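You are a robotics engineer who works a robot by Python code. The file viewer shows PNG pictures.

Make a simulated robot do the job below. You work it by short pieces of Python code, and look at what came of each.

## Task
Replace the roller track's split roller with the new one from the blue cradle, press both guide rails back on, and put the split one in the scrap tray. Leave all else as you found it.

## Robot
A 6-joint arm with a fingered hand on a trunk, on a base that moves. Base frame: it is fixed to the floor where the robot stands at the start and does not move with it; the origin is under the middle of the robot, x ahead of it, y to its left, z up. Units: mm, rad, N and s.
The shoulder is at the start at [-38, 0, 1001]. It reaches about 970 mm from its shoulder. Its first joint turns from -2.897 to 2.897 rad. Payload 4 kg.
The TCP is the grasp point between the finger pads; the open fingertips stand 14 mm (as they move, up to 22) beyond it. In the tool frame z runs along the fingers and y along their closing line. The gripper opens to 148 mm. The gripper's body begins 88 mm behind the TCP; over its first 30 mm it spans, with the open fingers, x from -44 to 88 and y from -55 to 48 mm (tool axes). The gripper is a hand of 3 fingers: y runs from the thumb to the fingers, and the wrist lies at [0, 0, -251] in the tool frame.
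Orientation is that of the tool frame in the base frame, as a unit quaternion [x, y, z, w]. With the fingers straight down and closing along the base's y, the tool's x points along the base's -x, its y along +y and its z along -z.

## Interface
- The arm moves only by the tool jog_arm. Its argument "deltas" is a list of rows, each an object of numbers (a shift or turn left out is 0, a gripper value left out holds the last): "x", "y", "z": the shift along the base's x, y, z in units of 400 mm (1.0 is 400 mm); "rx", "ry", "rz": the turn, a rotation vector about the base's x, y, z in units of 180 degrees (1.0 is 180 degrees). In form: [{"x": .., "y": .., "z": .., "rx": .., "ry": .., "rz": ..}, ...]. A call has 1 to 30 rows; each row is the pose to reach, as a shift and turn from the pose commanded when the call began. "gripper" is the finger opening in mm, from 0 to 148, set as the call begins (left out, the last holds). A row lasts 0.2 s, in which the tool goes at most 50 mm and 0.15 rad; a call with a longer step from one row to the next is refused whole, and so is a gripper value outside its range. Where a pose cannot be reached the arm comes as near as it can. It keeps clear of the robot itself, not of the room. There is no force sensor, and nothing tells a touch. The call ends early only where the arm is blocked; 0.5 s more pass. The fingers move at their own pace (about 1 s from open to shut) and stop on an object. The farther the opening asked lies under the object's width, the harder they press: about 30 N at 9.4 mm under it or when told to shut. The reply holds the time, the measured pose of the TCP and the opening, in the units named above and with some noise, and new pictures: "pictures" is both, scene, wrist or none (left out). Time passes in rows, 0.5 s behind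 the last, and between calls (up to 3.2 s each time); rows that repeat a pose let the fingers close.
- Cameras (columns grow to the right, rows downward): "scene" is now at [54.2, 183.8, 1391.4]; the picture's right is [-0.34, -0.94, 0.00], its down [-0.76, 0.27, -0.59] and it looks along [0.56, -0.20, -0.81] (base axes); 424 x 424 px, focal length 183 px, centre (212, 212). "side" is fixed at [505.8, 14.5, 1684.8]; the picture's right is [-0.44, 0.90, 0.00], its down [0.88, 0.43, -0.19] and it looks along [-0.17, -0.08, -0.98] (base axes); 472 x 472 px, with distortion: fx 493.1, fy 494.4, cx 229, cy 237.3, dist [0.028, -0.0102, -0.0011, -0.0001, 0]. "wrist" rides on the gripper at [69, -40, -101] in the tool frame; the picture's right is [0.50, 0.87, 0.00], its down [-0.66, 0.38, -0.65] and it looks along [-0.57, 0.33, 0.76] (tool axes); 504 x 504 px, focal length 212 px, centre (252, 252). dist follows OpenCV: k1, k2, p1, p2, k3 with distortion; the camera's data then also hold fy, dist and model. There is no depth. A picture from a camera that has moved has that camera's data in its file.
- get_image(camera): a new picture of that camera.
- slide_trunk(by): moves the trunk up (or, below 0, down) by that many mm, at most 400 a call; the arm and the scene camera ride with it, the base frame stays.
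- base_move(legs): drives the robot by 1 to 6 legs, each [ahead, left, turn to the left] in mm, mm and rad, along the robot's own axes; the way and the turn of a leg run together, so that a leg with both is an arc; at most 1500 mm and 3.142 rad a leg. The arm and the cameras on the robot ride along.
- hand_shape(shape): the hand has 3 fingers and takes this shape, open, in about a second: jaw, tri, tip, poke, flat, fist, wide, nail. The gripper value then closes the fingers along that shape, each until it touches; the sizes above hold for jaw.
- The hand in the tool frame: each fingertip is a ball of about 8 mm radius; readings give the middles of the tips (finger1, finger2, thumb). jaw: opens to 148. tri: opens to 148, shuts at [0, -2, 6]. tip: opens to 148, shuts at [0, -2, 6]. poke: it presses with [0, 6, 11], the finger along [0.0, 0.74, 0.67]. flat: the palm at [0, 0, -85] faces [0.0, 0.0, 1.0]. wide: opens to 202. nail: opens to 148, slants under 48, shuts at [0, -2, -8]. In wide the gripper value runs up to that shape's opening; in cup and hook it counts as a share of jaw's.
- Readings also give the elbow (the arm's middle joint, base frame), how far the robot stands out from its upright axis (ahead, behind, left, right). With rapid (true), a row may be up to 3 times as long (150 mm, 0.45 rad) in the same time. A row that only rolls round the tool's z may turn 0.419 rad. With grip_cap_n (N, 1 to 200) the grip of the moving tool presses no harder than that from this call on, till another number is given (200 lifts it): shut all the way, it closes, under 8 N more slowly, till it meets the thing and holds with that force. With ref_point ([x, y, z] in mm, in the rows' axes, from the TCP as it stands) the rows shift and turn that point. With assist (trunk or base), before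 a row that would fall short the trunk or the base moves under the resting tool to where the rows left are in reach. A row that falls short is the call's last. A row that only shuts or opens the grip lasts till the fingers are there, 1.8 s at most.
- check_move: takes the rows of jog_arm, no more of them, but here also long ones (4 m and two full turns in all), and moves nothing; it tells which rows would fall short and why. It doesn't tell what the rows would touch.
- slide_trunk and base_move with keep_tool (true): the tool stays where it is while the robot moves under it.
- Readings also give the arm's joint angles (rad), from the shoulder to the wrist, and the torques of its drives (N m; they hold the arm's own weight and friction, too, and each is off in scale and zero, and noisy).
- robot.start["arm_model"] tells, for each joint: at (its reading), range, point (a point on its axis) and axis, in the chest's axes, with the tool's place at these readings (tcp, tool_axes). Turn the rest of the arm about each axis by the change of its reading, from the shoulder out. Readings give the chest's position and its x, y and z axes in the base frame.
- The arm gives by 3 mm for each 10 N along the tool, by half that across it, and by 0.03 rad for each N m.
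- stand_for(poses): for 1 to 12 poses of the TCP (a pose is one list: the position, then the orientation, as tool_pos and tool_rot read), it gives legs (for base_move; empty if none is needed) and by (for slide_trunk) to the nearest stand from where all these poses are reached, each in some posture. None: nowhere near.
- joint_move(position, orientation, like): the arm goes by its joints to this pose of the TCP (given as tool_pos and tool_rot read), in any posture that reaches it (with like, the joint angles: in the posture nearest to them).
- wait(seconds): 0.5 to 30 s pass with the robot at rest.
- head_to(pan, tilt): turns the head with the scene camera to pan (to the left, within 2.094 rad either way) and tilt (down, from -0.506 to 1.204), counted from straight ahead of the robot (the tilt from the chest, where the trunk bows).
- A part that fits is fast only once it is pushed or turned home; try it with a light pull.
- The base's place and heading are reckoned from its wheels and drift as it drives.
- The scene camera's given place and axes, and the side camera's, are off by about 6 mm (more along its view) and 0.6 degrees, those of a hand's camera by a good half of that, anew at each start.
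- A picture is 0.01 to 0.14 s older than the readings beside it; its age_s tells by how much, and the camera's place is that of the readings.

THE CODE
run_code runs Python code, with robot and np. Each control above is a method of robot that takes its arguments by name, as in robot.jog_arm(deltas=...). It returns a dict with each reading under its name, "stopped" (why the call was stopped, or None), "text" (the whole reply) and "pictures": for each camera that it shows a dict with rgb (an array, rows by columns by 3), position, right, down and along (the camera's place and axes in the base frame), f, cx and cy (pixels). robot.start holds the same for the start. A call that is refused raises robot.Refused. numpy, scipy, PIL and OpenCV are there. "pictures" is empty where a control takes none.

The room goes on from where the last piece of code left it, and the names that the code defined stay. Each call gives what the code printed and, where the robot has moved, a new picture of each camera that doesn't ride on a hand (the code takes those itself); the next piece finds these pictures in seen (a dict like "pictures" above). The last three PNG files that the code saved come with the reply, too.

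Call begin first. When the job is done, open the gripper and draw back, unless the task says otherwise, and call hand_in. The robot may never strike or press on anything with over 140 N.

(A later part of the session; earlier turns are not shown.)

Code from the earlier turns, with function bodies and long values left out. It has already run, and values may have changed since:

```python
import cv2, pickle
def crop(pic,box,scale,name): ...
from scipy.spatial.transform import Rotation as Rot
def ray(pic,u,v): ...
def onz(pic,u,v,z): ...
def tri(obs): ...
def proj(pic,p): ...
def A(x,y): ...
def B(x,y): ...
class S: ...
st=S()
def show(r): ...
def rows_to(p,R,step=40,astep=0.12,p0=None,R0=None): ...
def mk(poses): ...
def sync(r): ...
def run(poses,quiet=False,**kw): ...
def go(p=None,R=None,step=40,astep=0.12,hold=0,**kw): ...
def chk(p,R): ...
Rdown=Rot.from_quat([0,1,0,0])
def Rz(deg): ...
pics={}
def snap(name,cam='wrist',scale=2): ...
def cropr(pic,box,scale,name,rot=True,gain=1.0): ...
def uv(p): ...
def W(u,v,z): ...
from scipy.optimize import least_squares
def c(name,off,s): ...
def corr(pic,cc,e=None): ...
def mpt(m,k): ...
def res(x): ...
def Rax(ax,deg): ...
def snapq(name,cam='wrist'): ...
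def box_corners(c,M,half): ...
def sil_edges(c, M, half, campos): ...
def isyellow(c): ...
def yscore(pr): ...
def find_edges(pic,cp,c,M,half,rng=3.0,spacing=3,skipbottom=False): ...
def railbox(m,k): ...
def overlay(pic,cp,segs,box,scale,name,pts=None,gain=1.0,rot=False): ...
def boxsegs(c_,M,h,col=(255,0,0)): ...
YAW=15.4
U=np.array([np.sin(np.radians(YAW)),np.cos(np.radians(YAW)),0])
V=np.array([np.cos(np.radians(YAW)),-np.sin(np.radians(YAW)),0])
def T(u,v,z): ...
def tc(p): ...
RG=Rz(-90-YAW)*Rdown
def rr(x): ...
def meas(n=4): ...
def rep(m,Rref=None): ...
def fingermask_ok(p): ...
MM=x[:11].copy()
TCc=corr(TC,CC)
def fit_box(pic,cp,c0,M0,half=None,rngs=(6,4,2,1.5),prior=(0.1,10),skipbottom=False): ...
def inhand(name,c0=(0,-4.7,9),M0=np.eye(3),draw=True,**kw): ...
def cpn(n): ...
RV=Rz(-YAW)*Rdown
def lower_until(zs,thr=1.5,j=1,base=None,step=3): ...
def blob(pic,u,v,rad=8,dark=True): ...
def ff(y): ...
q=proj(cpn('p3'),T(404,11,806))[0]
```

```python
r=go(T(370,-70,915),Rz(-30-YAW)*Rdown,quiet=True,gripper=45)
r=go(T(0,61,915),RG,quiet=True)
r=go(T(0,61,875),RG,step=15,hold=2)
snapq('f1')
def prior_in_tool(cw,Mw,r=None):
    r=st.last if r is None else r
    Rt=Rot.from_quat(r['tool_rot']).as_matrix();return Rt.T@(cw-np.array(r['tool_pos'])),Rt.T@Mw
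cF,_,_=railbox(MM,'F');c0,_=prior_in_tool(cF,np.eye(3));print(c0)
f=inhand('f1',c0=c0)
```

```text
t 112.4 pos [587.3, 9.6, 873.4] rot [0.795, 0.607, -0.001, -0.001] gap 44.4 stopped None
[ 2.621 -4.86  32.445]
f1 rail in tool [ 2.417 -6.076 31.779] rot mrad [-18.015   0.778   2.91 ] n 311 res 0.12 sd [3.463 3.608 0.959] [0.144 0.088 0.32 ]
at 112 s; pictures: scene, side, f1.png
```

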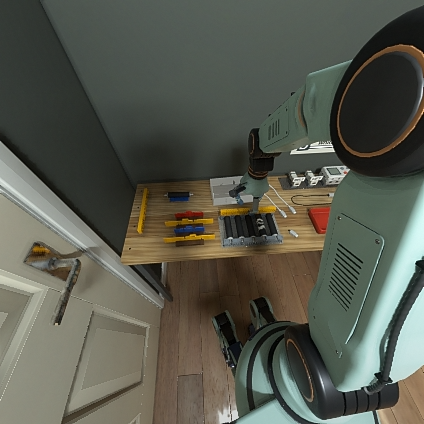

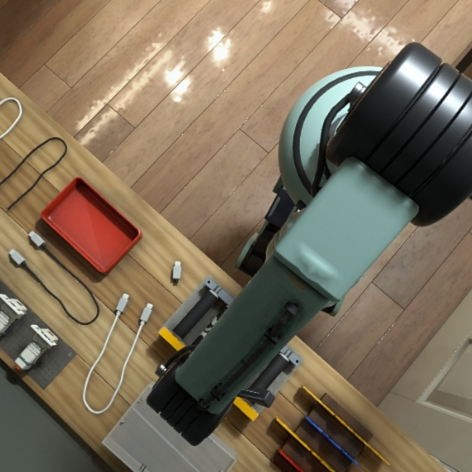

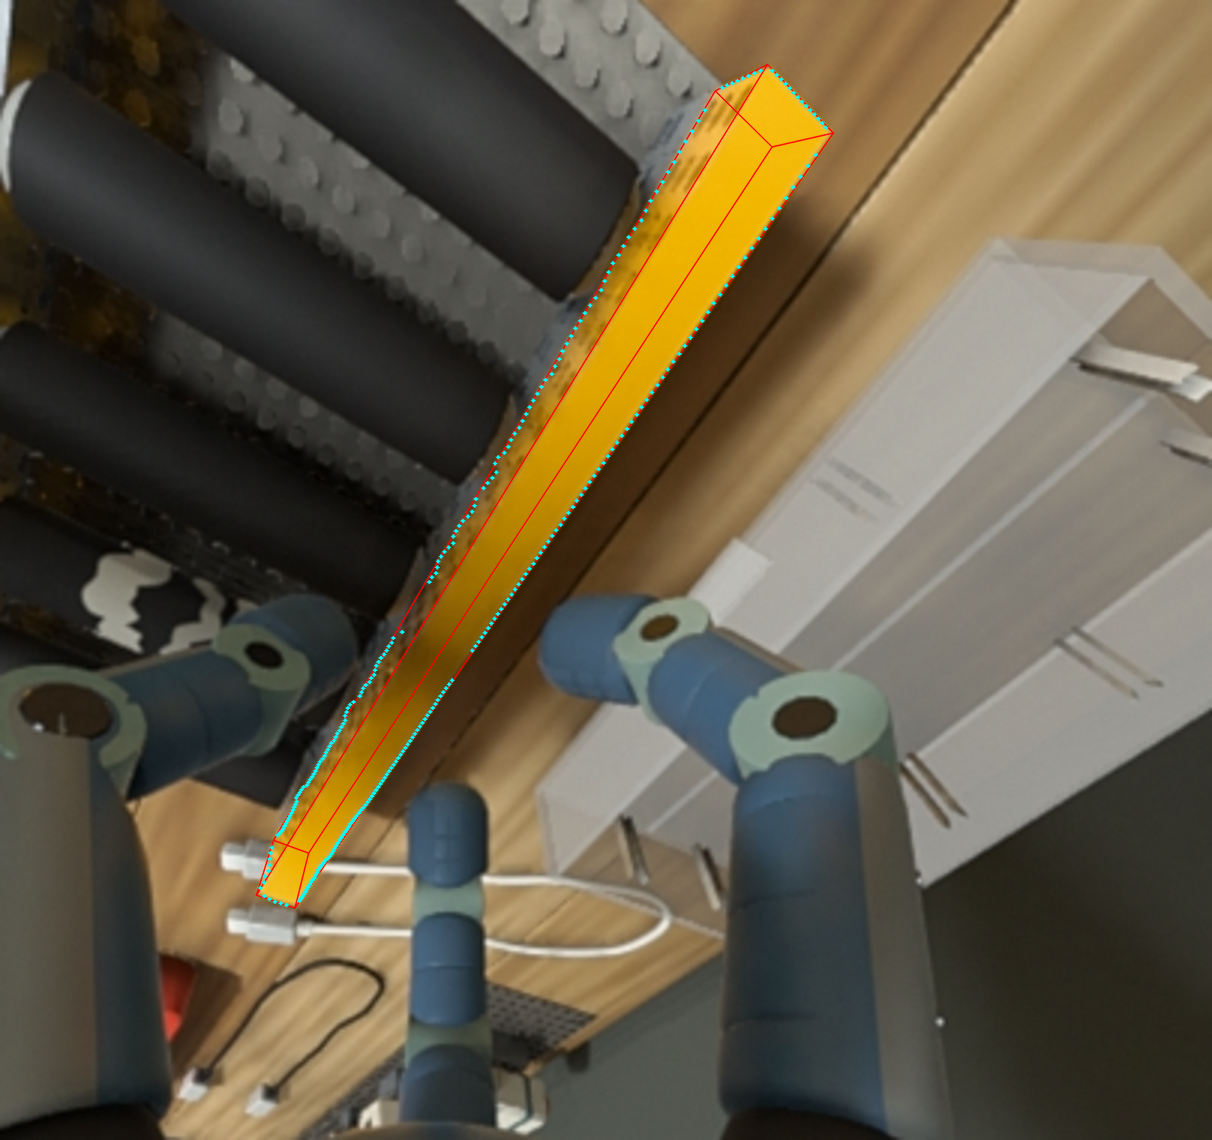

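```python
r=go(st.p+2.4*U-0.3*V+[0,0,-21.3],step=7,hold=2);print(r['fingertips'],r['joint torques'])
snapq('f2');f=inhand('f2',c0=(0,-5.8,10.4))
```

```text
t 113.7 pos [586.7, 13.3, 852.9] rot [0.795, 0.607, -0.001, -0.001] gap 44.4 stopped None
[[25.2, 15.5, 6.6], [-25.7, 15.5, 5.9], [0.4, -31.8, 6.1]] [0.29, -15.74, 0.28, -5.61, 0.02, 0.18, 0.06]
f2 rail in tool [ 0.27  -5.007 11.596] rot mrad [-6.274 -4.883  4.929] n 335 res 0.14 sd [3.231 2.539 0.846] [0.117 0.074 0.22 ]
at 114 s; pictures: scene, side, f2.png
```

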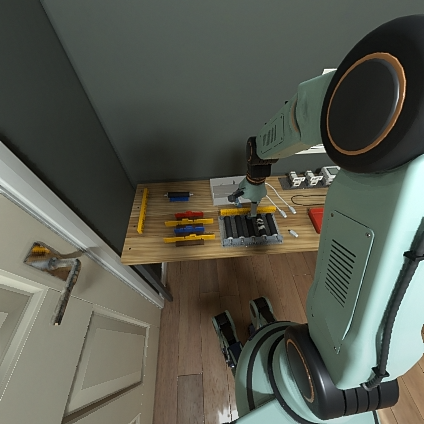

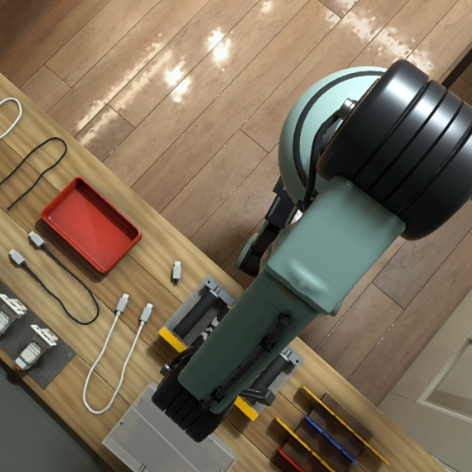

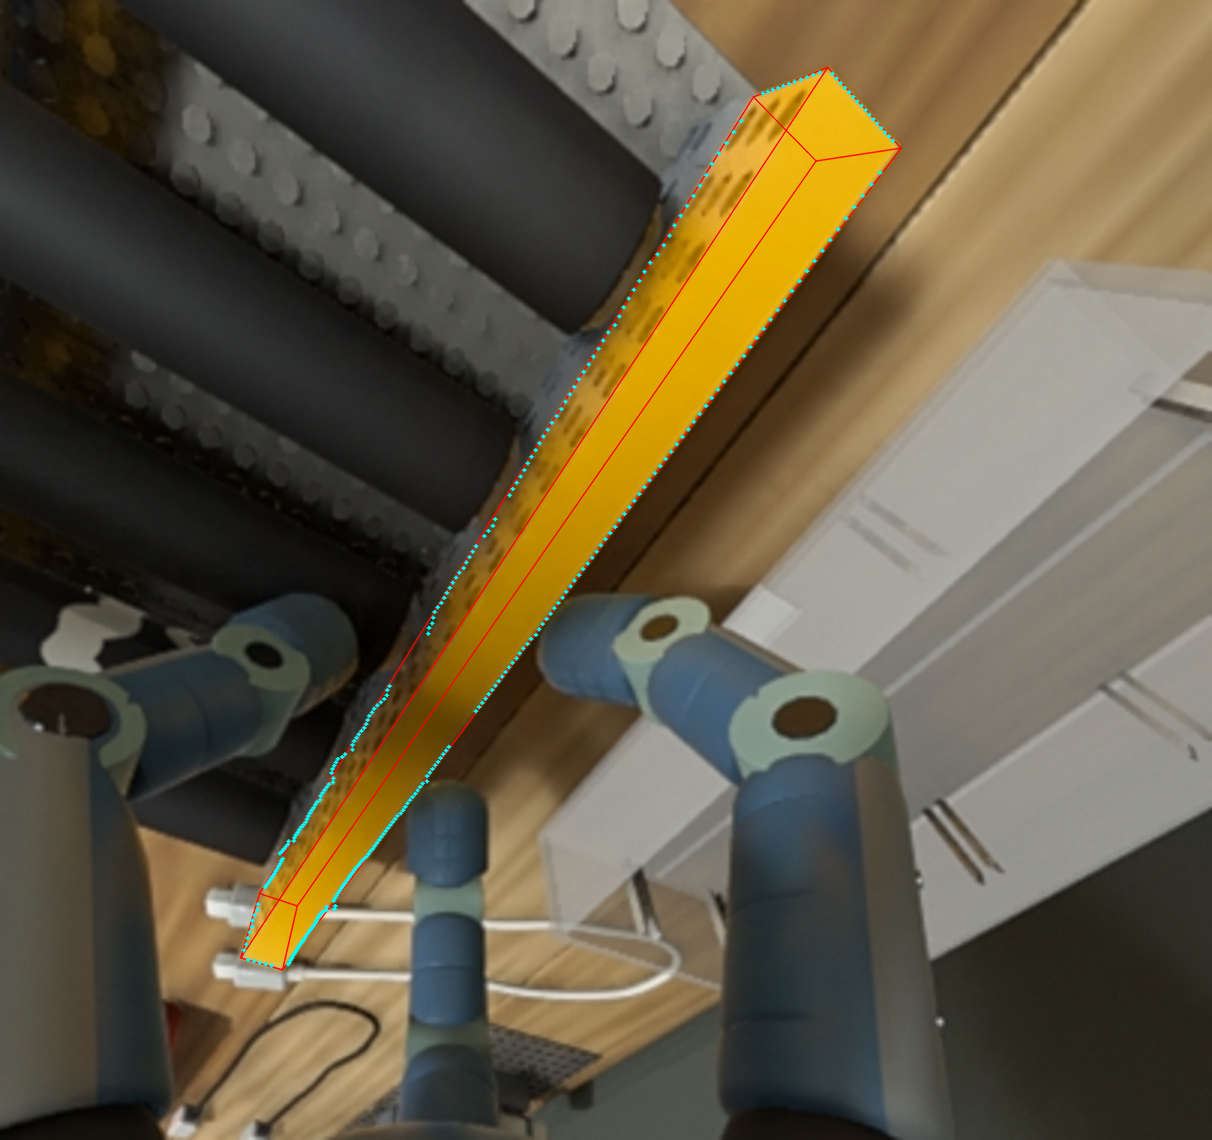

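```python
r=go(st.p+0.6*V+[0,0,-2.1],Rot.from_rotvec([0,0,-0.003])*st.R,hold=2);print(r['fingertips'],r['joint torques'])
snapq('f3');f=inhand('f3',c0=(0,-5.8,10),draw=False);fF0=f
FREF=dict(p=st.p.copy(),R=st.R,meas=r['tool_pos'])
r=go(gripper=0,quiet=True);r=go(hold=2);print(r['fingertips'],r['joint torques'])
snapq('f4');f=inhand('f4',c0=f['c'],draw=False)
z0=st.p.copy()
for i,dz in enumerate((3,6,9,12)):
    r=go(z0+[0,0,dz],step=1.5,quiet=True)
    print(dz,tc(r['tool_pos']),r['finger_gap'],r['fingertips'],r['joint torques'])
    snapq('f5_%d'%i);f=inhand('f5_%d'%i,c0=f['c'],draw=(i==3))
    if f['c'][2]>13: break
```

```text
t 114.4 pos [587.0, 12.5, 850.7] rot [0.795, 0.607, -0.001, -0.001] gap 44.2 stopped None
[[25.2, 15.5, 6.6], [-25.7, 15.5, 5.9], [0.4, -31.8, 6.1]] [0.32, -15.38, 0.32, -5.65, 0.04, 0.1, 0.05]
f3 rail in tool [-0.666 -5.081  9.688] rot mrad [-4.598 -6.533  5.477] n 336 res 0.15 sd [3.274 2.494 0.851] [0.115 0.076 0.221]
t 116.7 pos [589.0, 14.1, 848.5] rot [0.795, 0.607, -0.001, -0.001] gap 11.9 stopped None
[[5.8, 6.0, 5.2], [-5.2, 6.5, 3.1], [0.4, -14.9, 5.0]] [1.25, -16.41, 0.21, -5.7, -0.5, 0.07, 0.09]
f4 rail in tool [-0.784 -5.294  8.777] rot mrad [-12.384  -3.867   4.597] n 323 res 0.14 sd [3.333 2.467 0.844] [0.114 0.076 0.224]
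3 [  0.731  60.27  854.5  ] 11.9 [[5.8, 6.0, 5.2], [-5.2, 6.5, 3.1], [-0.2, -16.0, 4.9]] [0.12, -15.53, 0.2, -6.01, 0.02, 0.18, 0.09]
f5_0 rail in tool [-0.919 -5.459  8.891] rot mrad [-8.349  1.453  5.988] n 329 res 0.13 sd [3.28  2.432 0.807] [0.111 0.075 0.218]
6 [  0.512  60.226 856.2  ] 12.0 [[3.9, 4.8, 5.3], [-6.0, 5.7, 2.4], [-0.2, -16.0, 4.9]] [0.16, -15.48, 0.17, -6.07, 0.03, 0.2, 0.12]
f5_1 rail in tool [-0.938 -6.2    8.943] rot mrad [-2.058 -2.207 13.845] n 331 res 0.12 sd [3.311 2.402 0.819] [0.112 0.073 0.213]
9 [  1.908  60.775 860.4  ] 12.2 [[3.9, 4.8, 5.3], [-5.7, 4.4, 2.8], [-0.2, -16.0, 4.9]] [0.18, -15.66, 0.37, -6.24, 0.0, 0.23, 0.08]
f5_2 rail in tool [-0.967 -6.311  8.985] rot mrad [-1.395  4.396 15.134] n 336 res 0.16 sd [3.43  2.47  0.836] [0.114 0.077 0.221]
12 [  1.715  60.829 862.   ] 12.2 [[4.9, 5.3, 4.5], [-5.7, 4.4, 2.8], [-0.3, -17.1, 4.7]] [0.12, -15.6, 0.2, -6.2, 0.01, 0.22, 0.06]
f5_3 rail in tool [-1.128 -6.686  8.494] rot mrad [-5.653  7.193 14.813] n 338 res 0.18 sd [3.508 2.486 0.84 ] [0.116 0.08  0.233]
at 120 s; pictures: scene, side, f5_3.png
```

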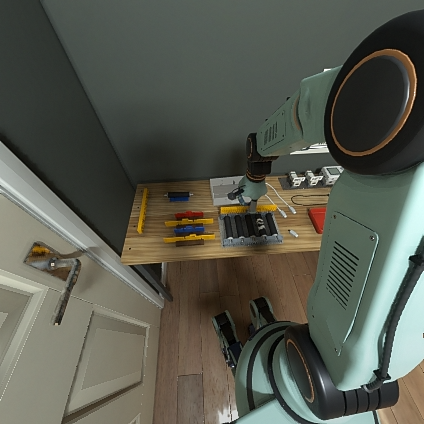

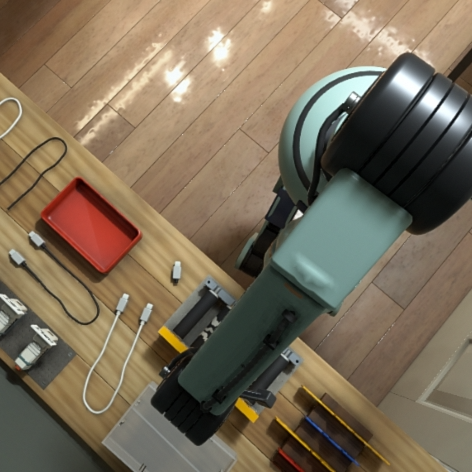

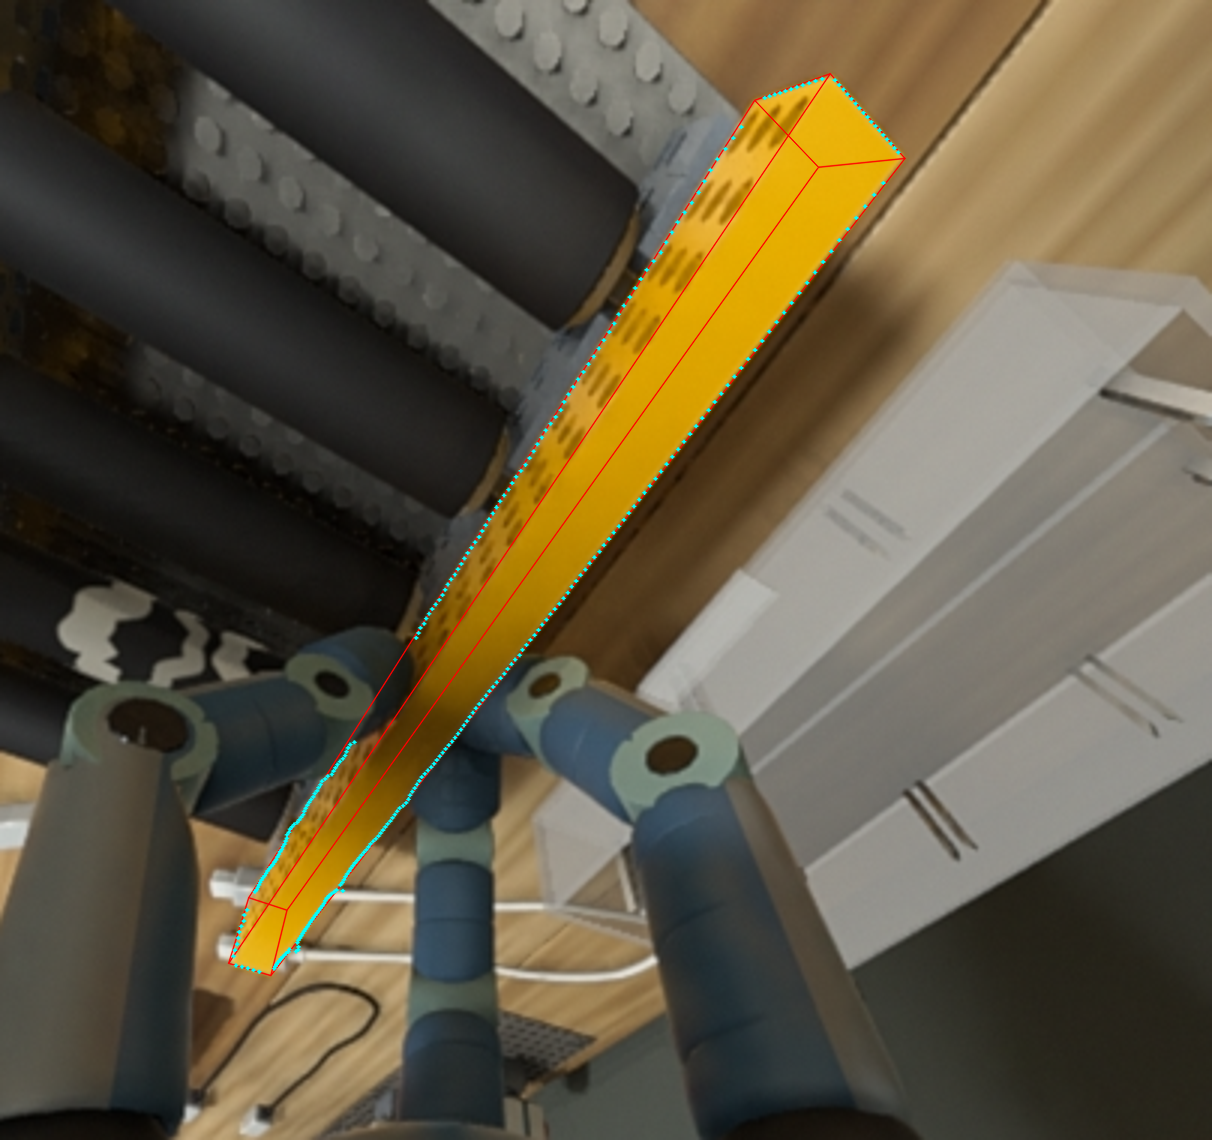

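```python
r=go(z0+[0,0,25],step=6,quiet=True)
r=go(T(0,50,920),step=15,quiet=True)
snapq('f6')
ps=rows_to(T(190,40,920),RG,step=25)
ps+=rows_to(T(340,80,915),Rz(-30-YAW)*Rdown,step=25,astep=0.12,p0=ps[-1][0],R0=ps[-1][1])
ps+=rows_to(T(360,90,900),RV,step=20,astep=0.12,p0=ps[-1][0],R0=ps[-1][1])
ps+=rows_to(T(360,90,850),RV,step=15,p0=ps[-1][0],R0=ps[-1][1])
r=run(ps)
print(r['fingertips'],r['joint torques'])
snapq('f7');f=inhand('f7',c0=f['c'],M0=f['M'],rngs=(4,3,2,1.5),prior=(0.03,2))
```

```text
t 127.4 pos [710.1, 349.9, 849.5] rot [0.134, 0.991, -0.003, 0.003] gap 12.3 stopped None
[[5.7, 3.9, 4.1], [-7.3, 3.8, 4.5], [-0.3, -17.1, 4.7]] [-1.86, -23.02, 0.37, -6.68, 0.0, 0.11, 0.07]
f7 rail in tool [-0.456 -6.422 10.755] rot mrad [23.863  5.199 27.872] n 224 res 0.12 sd [7.007 3.672 1.441] [0.217 0.274 0.763]
at 127 s; pictures: scene, side, f7.png
```

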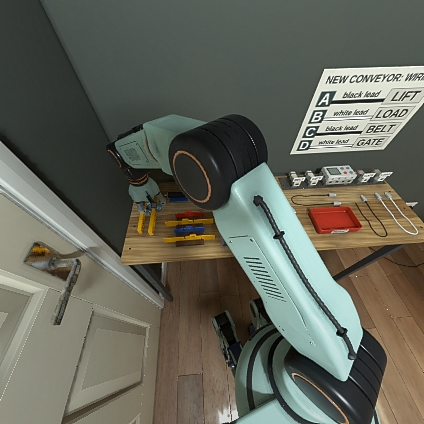

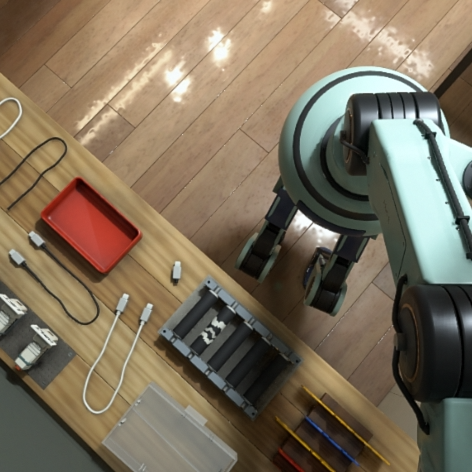

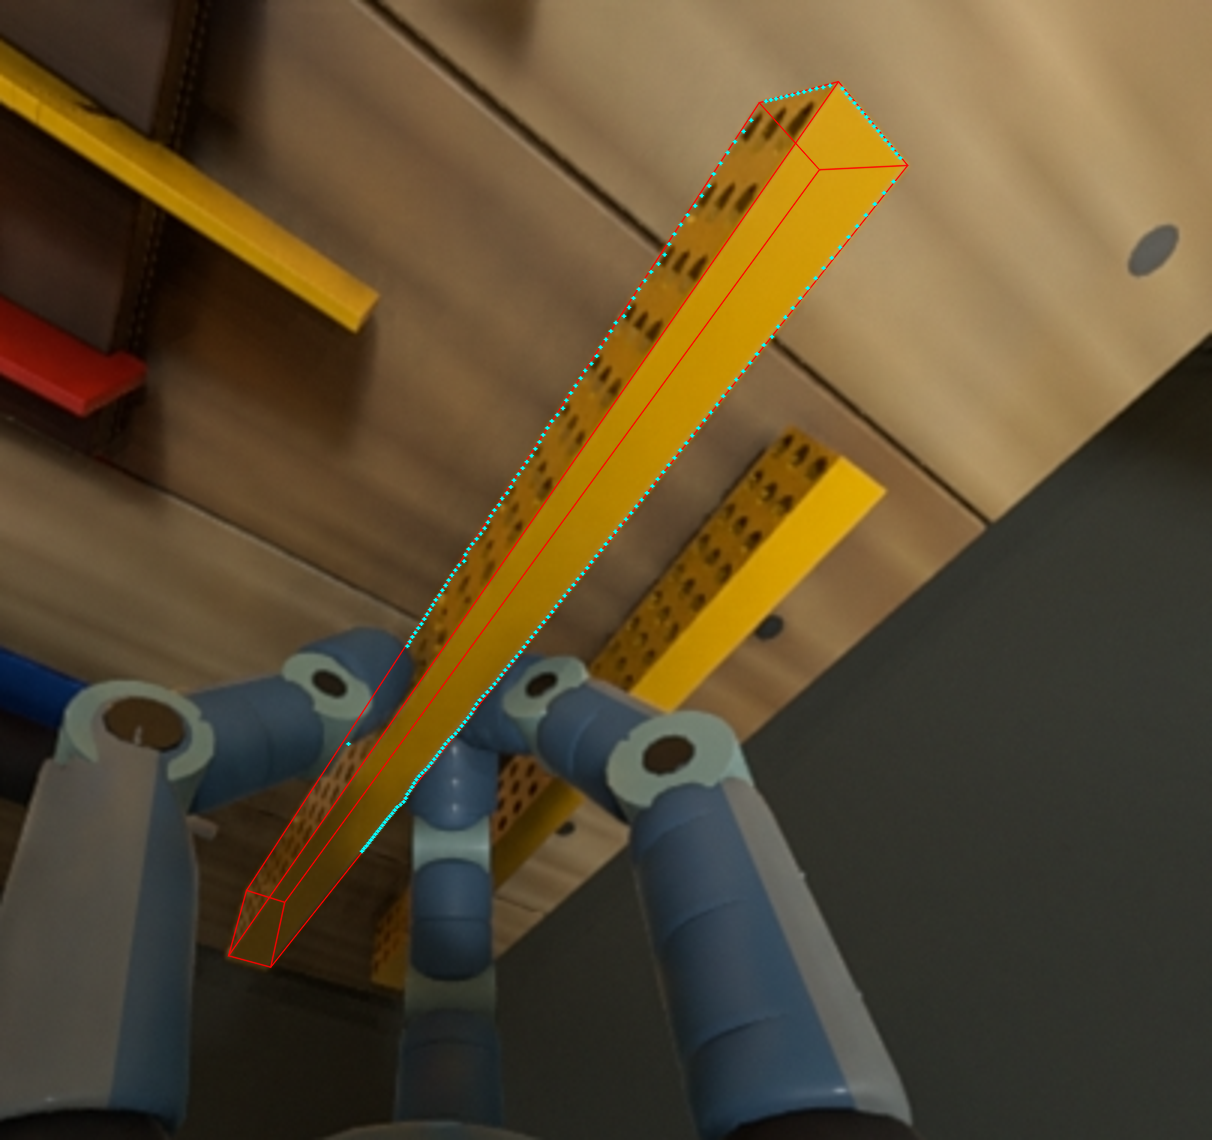

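```python
r=go(T(360,90,833),step=8,quiet=True);base=r['joint torques'][1];print(base)
r=lower_until([830,828.5,827,825.5,824,822.5],thr=1.5,base=base)
snapq('f8');f=inhand('f8',c0=f['c'],M0=f['M'],rngs=(4,3,2,1.5),prior=(0.03,2),draw=False)
```

```text
-23.52
cmd z 830.0 meas [358.232  88.756 828.7  ] tau [ -1.96 -22.94  -6.69  -0.03   0.11   0.08] tips z [5.4, 4.5, 4.7]
cmd z 828.5 meas [359.585  89.524 829.1  ] tau [ -1.99 -22.95  -6.6   -0.06   0.08   0.1 ] tips z [5.4, 4.5, 4.7]
cmd z 827.0 meas [358.77   89.956 826.1  ] tau [ -1.68 -21.45  -5.91  -0.12   0.13   0.13] tips z [5.4, 4.0, 4.7]
f8 rail in tool [-0.467 -6.331 10.765] rot mrad [28.837 -9.385 26.064] n 233 res 0.10 sd [6.347 3.382 1.231] [0.198 0.238 0.678]
at 130 s; pictures: scene, side
```

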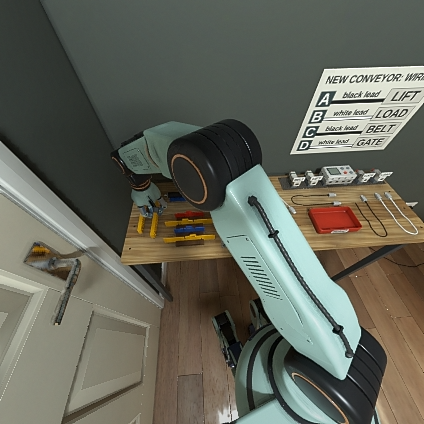

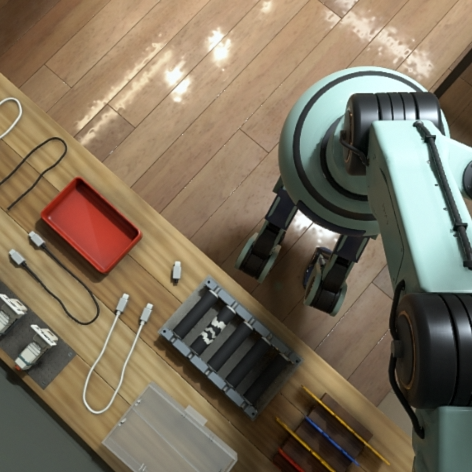

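```python
r=go(st.p+[0,0,0.7],quiet=True)
r=go(gripper=26,hold=5,quiet=True);print(r['fingertips'],r['joint torques'])
snapq('f9');f=inhand('f9',c0=f['c'],M0=f['M'],rngs=(4,3,2,1.5),prior=(0.03,2),draw=False)
r=go(gripper=42,hold=4,quiet=True)
snapq('f10');f=inhand('f10',c0=f['c'],M0=f['M'],rngs=(4,3,2,1.5),prior=(0.03,2))
FPARK=dict(p=st.p.copy(),R=st.R,f=f)
```

```text
[[17.8, 9.6, 5.9], [-17.7, 11.4, 6.9], [0.4, -20.9, 6.3]] [-2.1, -22.74, 0.23, -6.79, 0.0, 0.17, 0.09]
f9 rail in tool [-0.446 -7.078 10.201] rot mrad [  7.899 -21.256  25.928] n 243 res 0.09 sd [6.408 3.931 1.353] [0.209 0.26  0.757]
f10 rail in tool [-0.5   -7.137  9.987] rot mrad [  6.625 -21.565  25.696] n 247 res 0.10 sd [6.399 3.697 1.252] [0.208 0.25  0.739]
at 134 s; pictures: scene, side, f10.png
```

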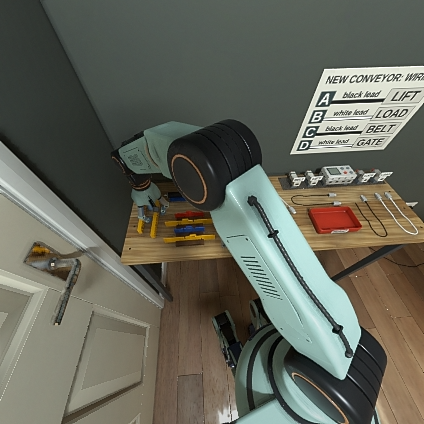

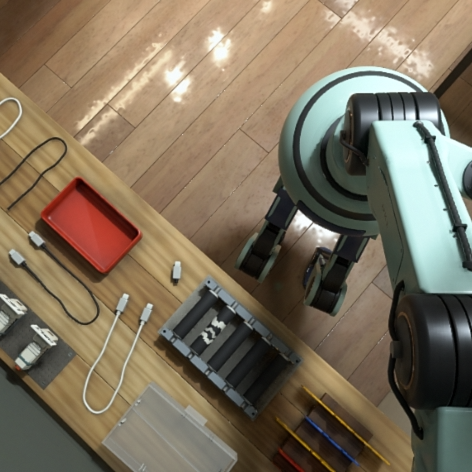

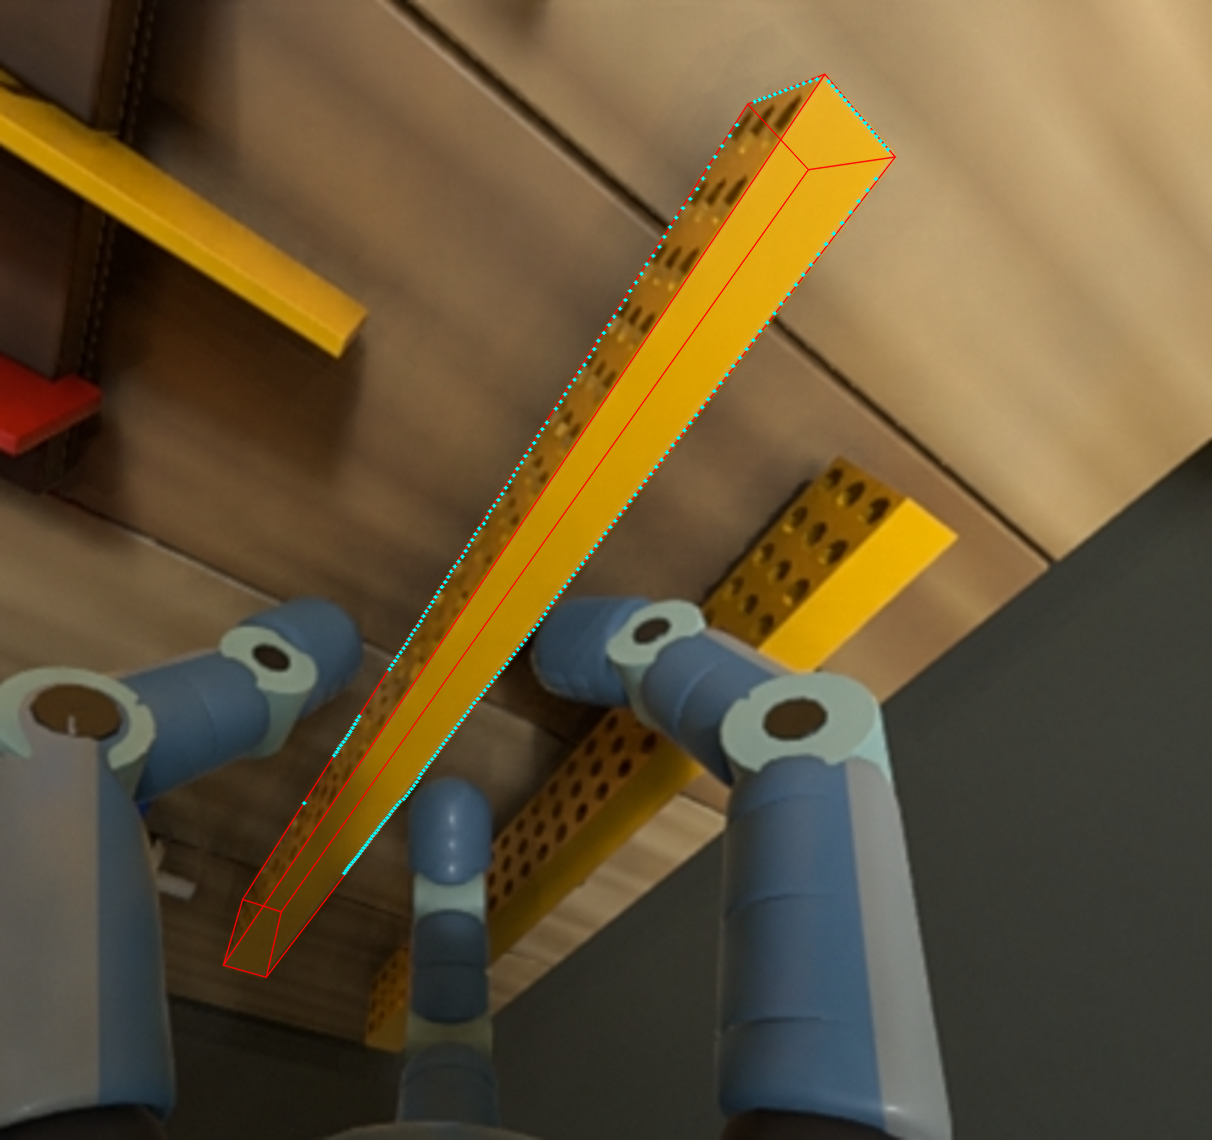

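```python
r=go(st.p+[0,0,25],step=6,quiet=True)
r=go(st.p+[0,0,50],step=20,quiet=True)
snapq('f11')
r=go(T(267,150,895),Rz(-30-YAW)*Rdown,gripper=100,hold=2);snap('c1')
r=go(T(290,185,885),Rz(-120-YAW)*Rdown,gripper=70,hold=2);snap('c2')
r=go(T(200,100,930),Rz(-60-YAW)*Rdown,quiet=True)
r=go(T(-33.5,0,930),RV,gripper=37,quiet=True)
r=go(T(-33.5,0,870),RV,step=20,hold=2);print(r['fingertips'])
snap('r1')
```

```text
t 137.5 pos [744.0, 245.6, 893.3] rot [0.386, 0.922, -0.002, -0.001] gap 98.2 stopped None
t 140.8 pos [782.7, 255.9, 884.1] rot [0.926, 0.378, 0.002, 0.0] gap 70.1 stopped None
t 146.4 pos [518.8, -3.8, 869.1] rot [0.135, 0.991, 0.0, 0.002] gap 37.3 stopped None
[[22.9, 12.0, 5.9], [-23.3, 12.7, 5.9], [0.3, -25.5, 6.1]]
at 146 s; pictures: scene, side, c1.png, c2.png, r1.png
```

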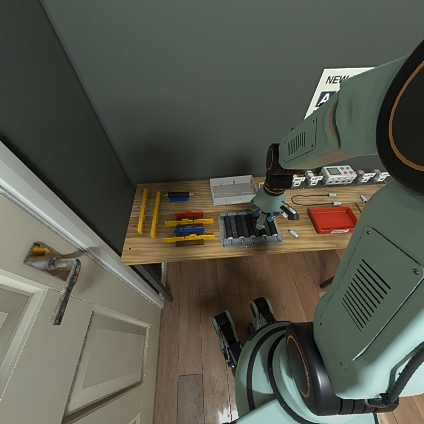

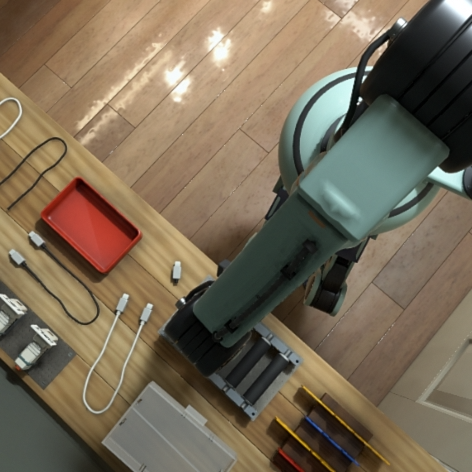

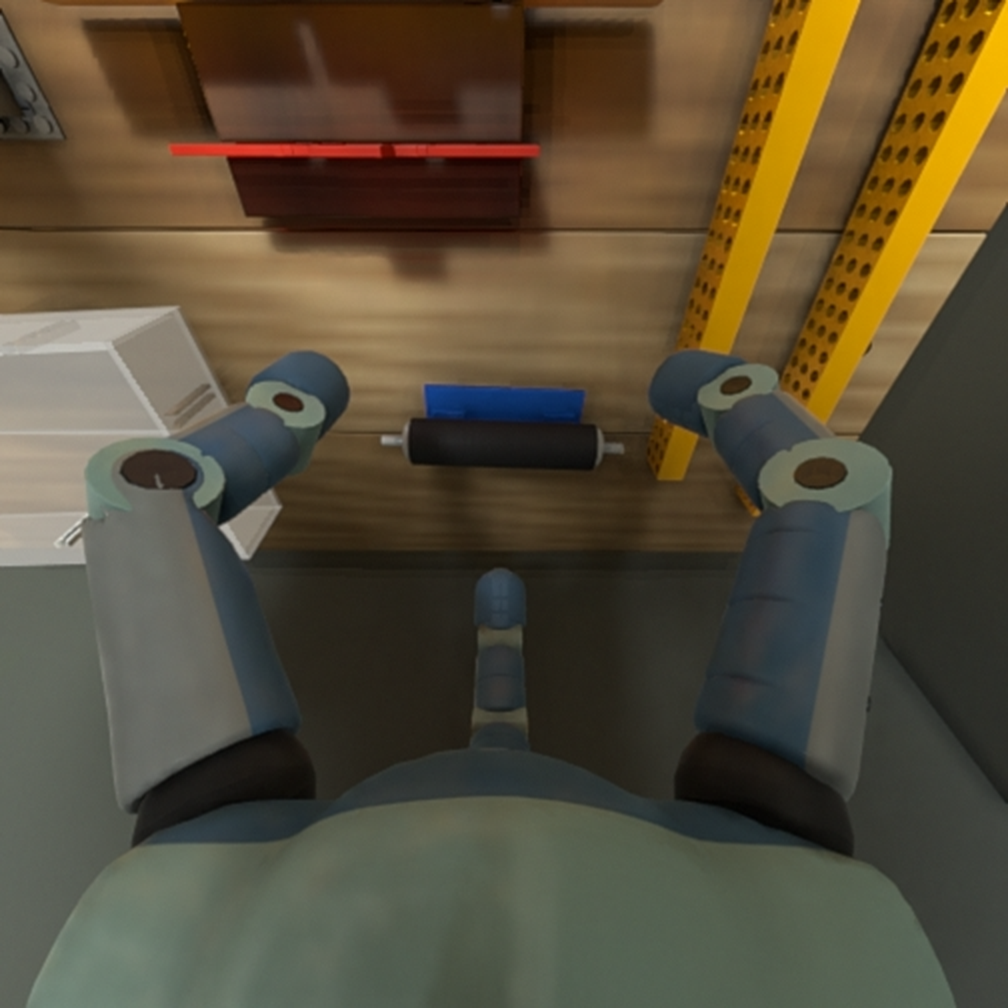

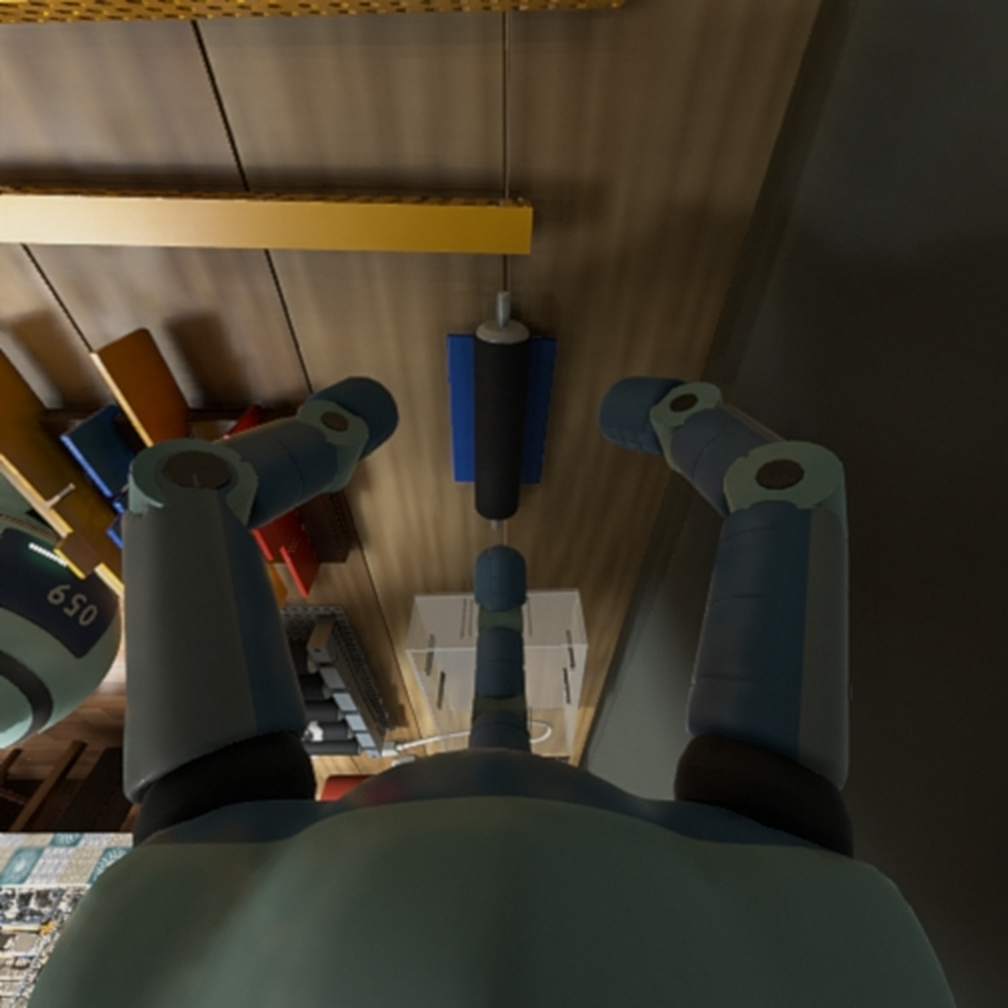

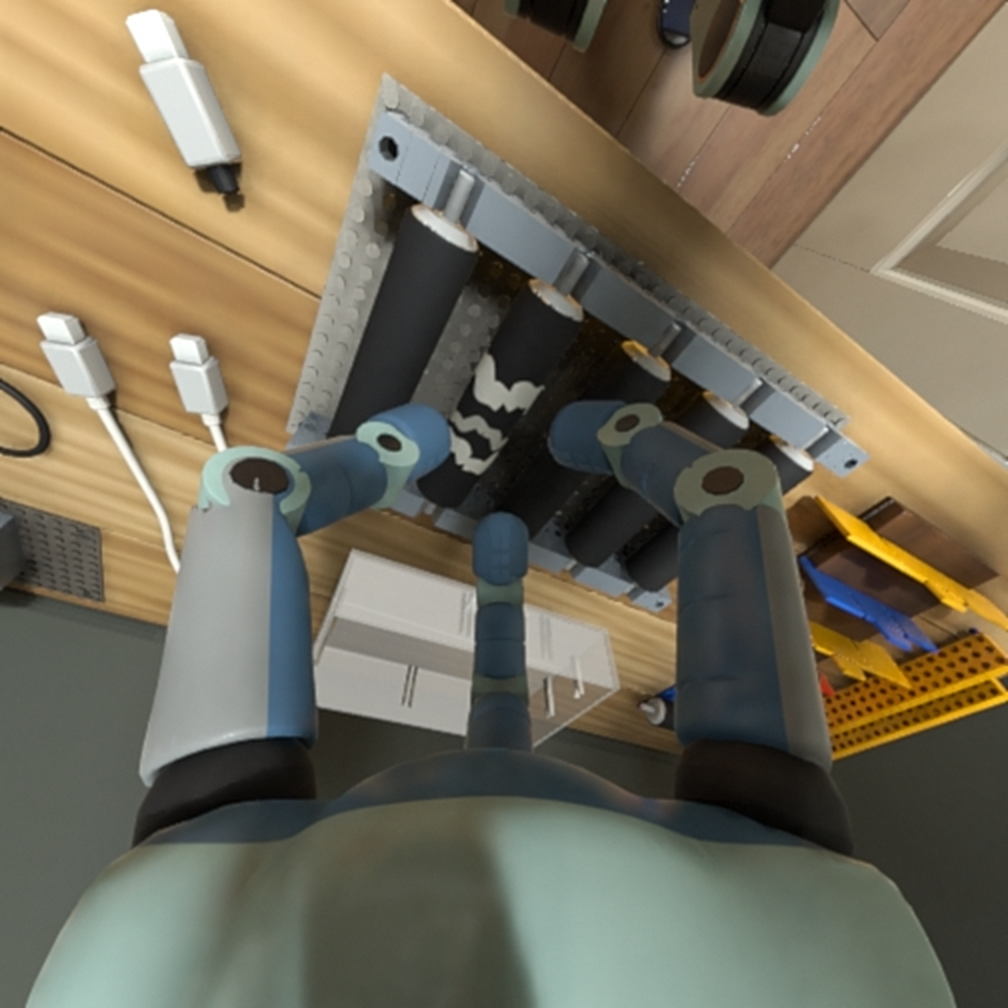

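```python
def blob2(pic,u,v,rad=5):
    g=pic['rgb'].astype(float).mean(2)
    for _ in range(2):
        y0,x0=int(v)-rad,int(u)-rad
        w=g[y0:y0+2*rad+1,x0:x0+2*rad+1];bg=np.median(np.r_[w[0],w[-1],w[:,0],w[:,-1]]);d=bg-w
        Y,X=np.mgrid[:w.shape[0],:w.shape[1]];d=d*(((X-rad)**2+(Y-rad)**2)<=rad**2)
        d=np.clip((d-0.2*d.max())/(0.3*d.max()),0,1)
        u,v=x0+.5+(d*X).sum()/d.sum(),y0+.5+(d*Y).sum()/d.sum()
    return u,v
Mtr=np.stack([U,V,[0,0,1.]],1)  # (u,v,z) -> base, left handed coordinates
ZW=MM[6]-MM[7]
def locate(name,obs,r=None):
    # obs: list of ((u,v,z),(px,py)); returns tool position in track coords and rotation
    r=st.last if r is None else r
    p0=np.array(r['tool_pos']);R0=Rot.from_quat(r['tool_rot'])
    Pw=np.array([T(*o[0]) for o in obs]);px=np.array([o[1] for o in obs])
    def f(y):
        R=(Rot.from_rotvec(y[:3])*R0).as_matrix()
        return np.r_[((proj(TCc,(Pw-p0-y[3:])@R)-px)/0.4).ravel(),y[:3]/0.004,y[3:]/3]
    s=least_squares(f,np.zeros(6),loss='soft_l1',x_scale='jac')
    print(name,'tcp',tc(p0+s.x[3:]),'vs reading',uv(s.x[3:]),'rot',uv(s.x[:3])*1000,'res',np.round(s.fun[:-6]*.4,1))
    return p0+s.x[3:],Rot.from_rotvec(s.x[:3])*R0
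pr=pics['r1']
obs=[((-100,-56.1,ZW),blob2(pr,194,73.5,8)),((100,-56.1,ZW),blob2(pr,426,231.5,4)),((100,56.1,ZW),blob2(pr,330,301,3)),((-112,-68,MM[10]),(193,36.5)),((-112,68,MM[10]),(143.5,216)),((112,-68,MM[10]),(424,209))]
print(obs)
pt,Rt_=locate('r1',obs)
def camfrom(p,R):
    M=R.as_matrix();q=dict(TCc);q.update(position=p+M@TCc['position'],right=M@TCc['right'],down=M@TCc['down'],along=M@TCc['along']);return q
def cylsegs(a,b,rad,campos,col=(255,0,0)):
    a=np.array(a);b=np.array(b);ax=(b-a)/np.linalg.norm(b-a);d=campos-a;d=d-(d@ax)*ax;D=np.linalg.norm(d);e1=d/D;e2=np.cross(ax,e1);th=np.arccos(rad/D)
    out=[(a+rad*(np.cos(th)*e1+s*np.sin(th)*e2),b+rad*(np.cos(th)*e1+s*np.sin(th)*e2),col) for s in(-1,1)]
    ts=np.linspace(0,2*np.pi,25)
    for c_ in(a,b):
        P=[c_+rad*(np.cos(t)*e1+np.sin(t)*e2) for t in ts];out+=[(P[i],P[i+1],col) for i in range(24)]
    return out
def tracksegs(cp,zr=823.4,rad=11.8):
    sg=[]
    for u in(-80,-40,0,40,80): sg+=cylsegs(T(u,-46,zr),T(u,46,zr),rad,cp['position'])
    for v in(-56.1,56.1): sg+=[(T(-104,v+d,ZW),T(104,v+d,ZW),(0,255,0)) for d in(-6.3,6.3)]
    return sg
cp=camfrom(pt,Rt_)
overlay(pr,cp,tracksegs(cp),(130,20,450,320),4,'a.png',gain=1.6)
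```

```text
[((-100, -56.1, np.float64(829.2922233119377)), (np.float64(194.43443754569444), np.float64(74.23163779954203))), ((100, -56.1, np.float64(829.2922233119377)), (np.float64(425.4435665914221), np.float64(231.9211813393529))), ((100, 56.1, np.float64(829.2922233119377)), (np.float64(329.95006090133984), np.float64(302.4267830558939))), ((-112, -68, np.float64(799.0854643463827)), (193, 36.5)), ((-112, 68, np.float64(799.0854643463827)), (143.5, 216)), ((112, -68, np.float64(799.0854643463827)), (424, 209))]
r1 tcp [-34.548   0.743 868.73 ] vs reading [-0.962  2.175 -0.37 ] rot [4.311 0.329 0.132] res [ 0.4  0.3 -0.1 -0.1 -0.3  0.1 -0.4  0.  -0.3 -0.9  1.2 -0.1]
at 146 s; pictures: a.png
```

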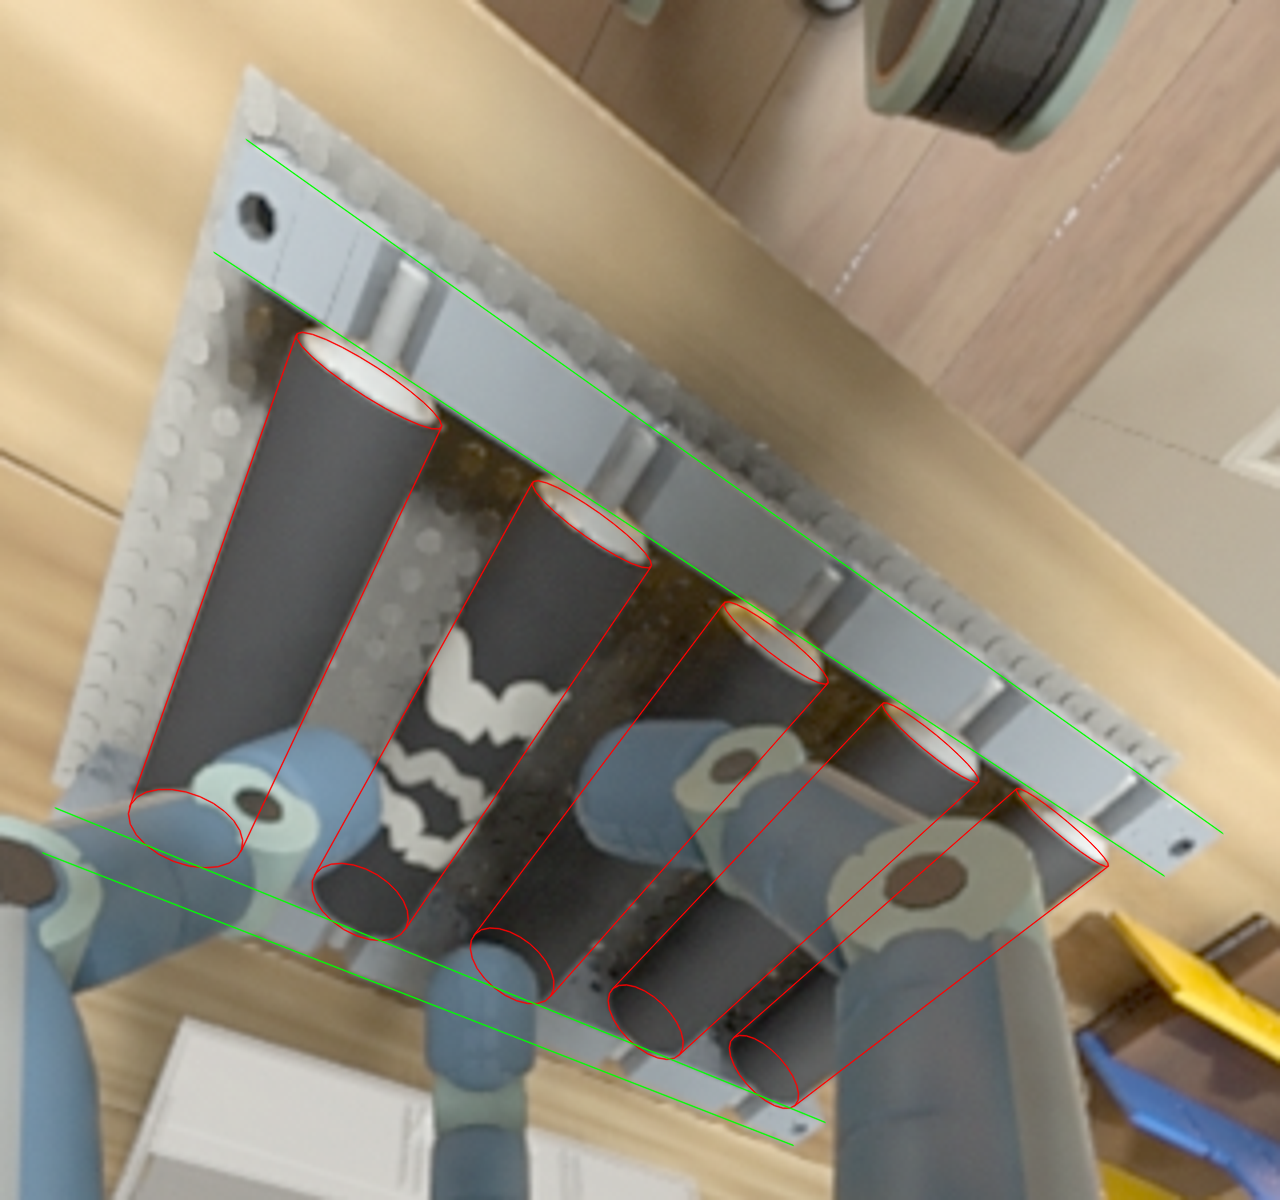

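```python
def auto_locate(name,holes=((-100,-56.1),(100,-56.1),(100,56.1)),corners=(),r=None,guess=None):
    r=st.last if r is None else r
    cp=camfrom(np.array(r['tool_pos']),Rot.from_quat(r['tool_rot'])) if guess is None else camfrom(*guess)
    obs=[]
    for h in holes:
        P=T(h[0],h[1],ZW);q=proj(cp,P)[0];dep=(P-cp['position'])@cp['along'];rad=int(max(3,round(211*4.6/dep)))
        if not(10<q[0]<494 and 10<q[1]<494): continue
        g=cv2.GaussianBlur(pics[name]['rgb'].astype(np.float32).mean(2),(0,0),1.0);k=max(2,rad//2+1)
        w=g[int(q[1])-k:int(q[1])+k+1,int(q[0])-k:int(q[0])+k+1];iy,ix=np.unravel_index(w.argmin(),w.shape)
        obs.append(((h[0],h[1],ZW),blob2(pics[name],int(q[0])-k+ix+.5,int(q[1])-k+iy+.5,rad)))
    return locate(name,obs+list(corners),r)
r=go(st.p+1.1*U-0.7*V+[0,0,-22],step=8,hold=2);print(r['joint torques'])
snapq('r2');pt,Rt_=auto_locate('r2',holes=((-100,-56.1),(100,-56.1)))
cp=camfrom(pt,Rt_)
overlay(pics['r2'],cp,tracksegs(cp),(130,20,480,340),3.5,'a.png',gain=1.6)
```

```text
t 147.5 pos [518.4, -3.3, 847.1] rot [0.136, 0.991, 0.0, 0.003] gap 37.3 stopped None
[-0.24, -12.1, 0.26, -5.22, 0.01, 0.08, 0.12]
r2 tcp [-32.988  -0.099 847.257] vs reading [0.222 1.852 0.157] rot [-0.035 -0.188  1.321] res [-0.  0.  0. -0.]
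at 148 s; pictures: scene, side, a.png
```

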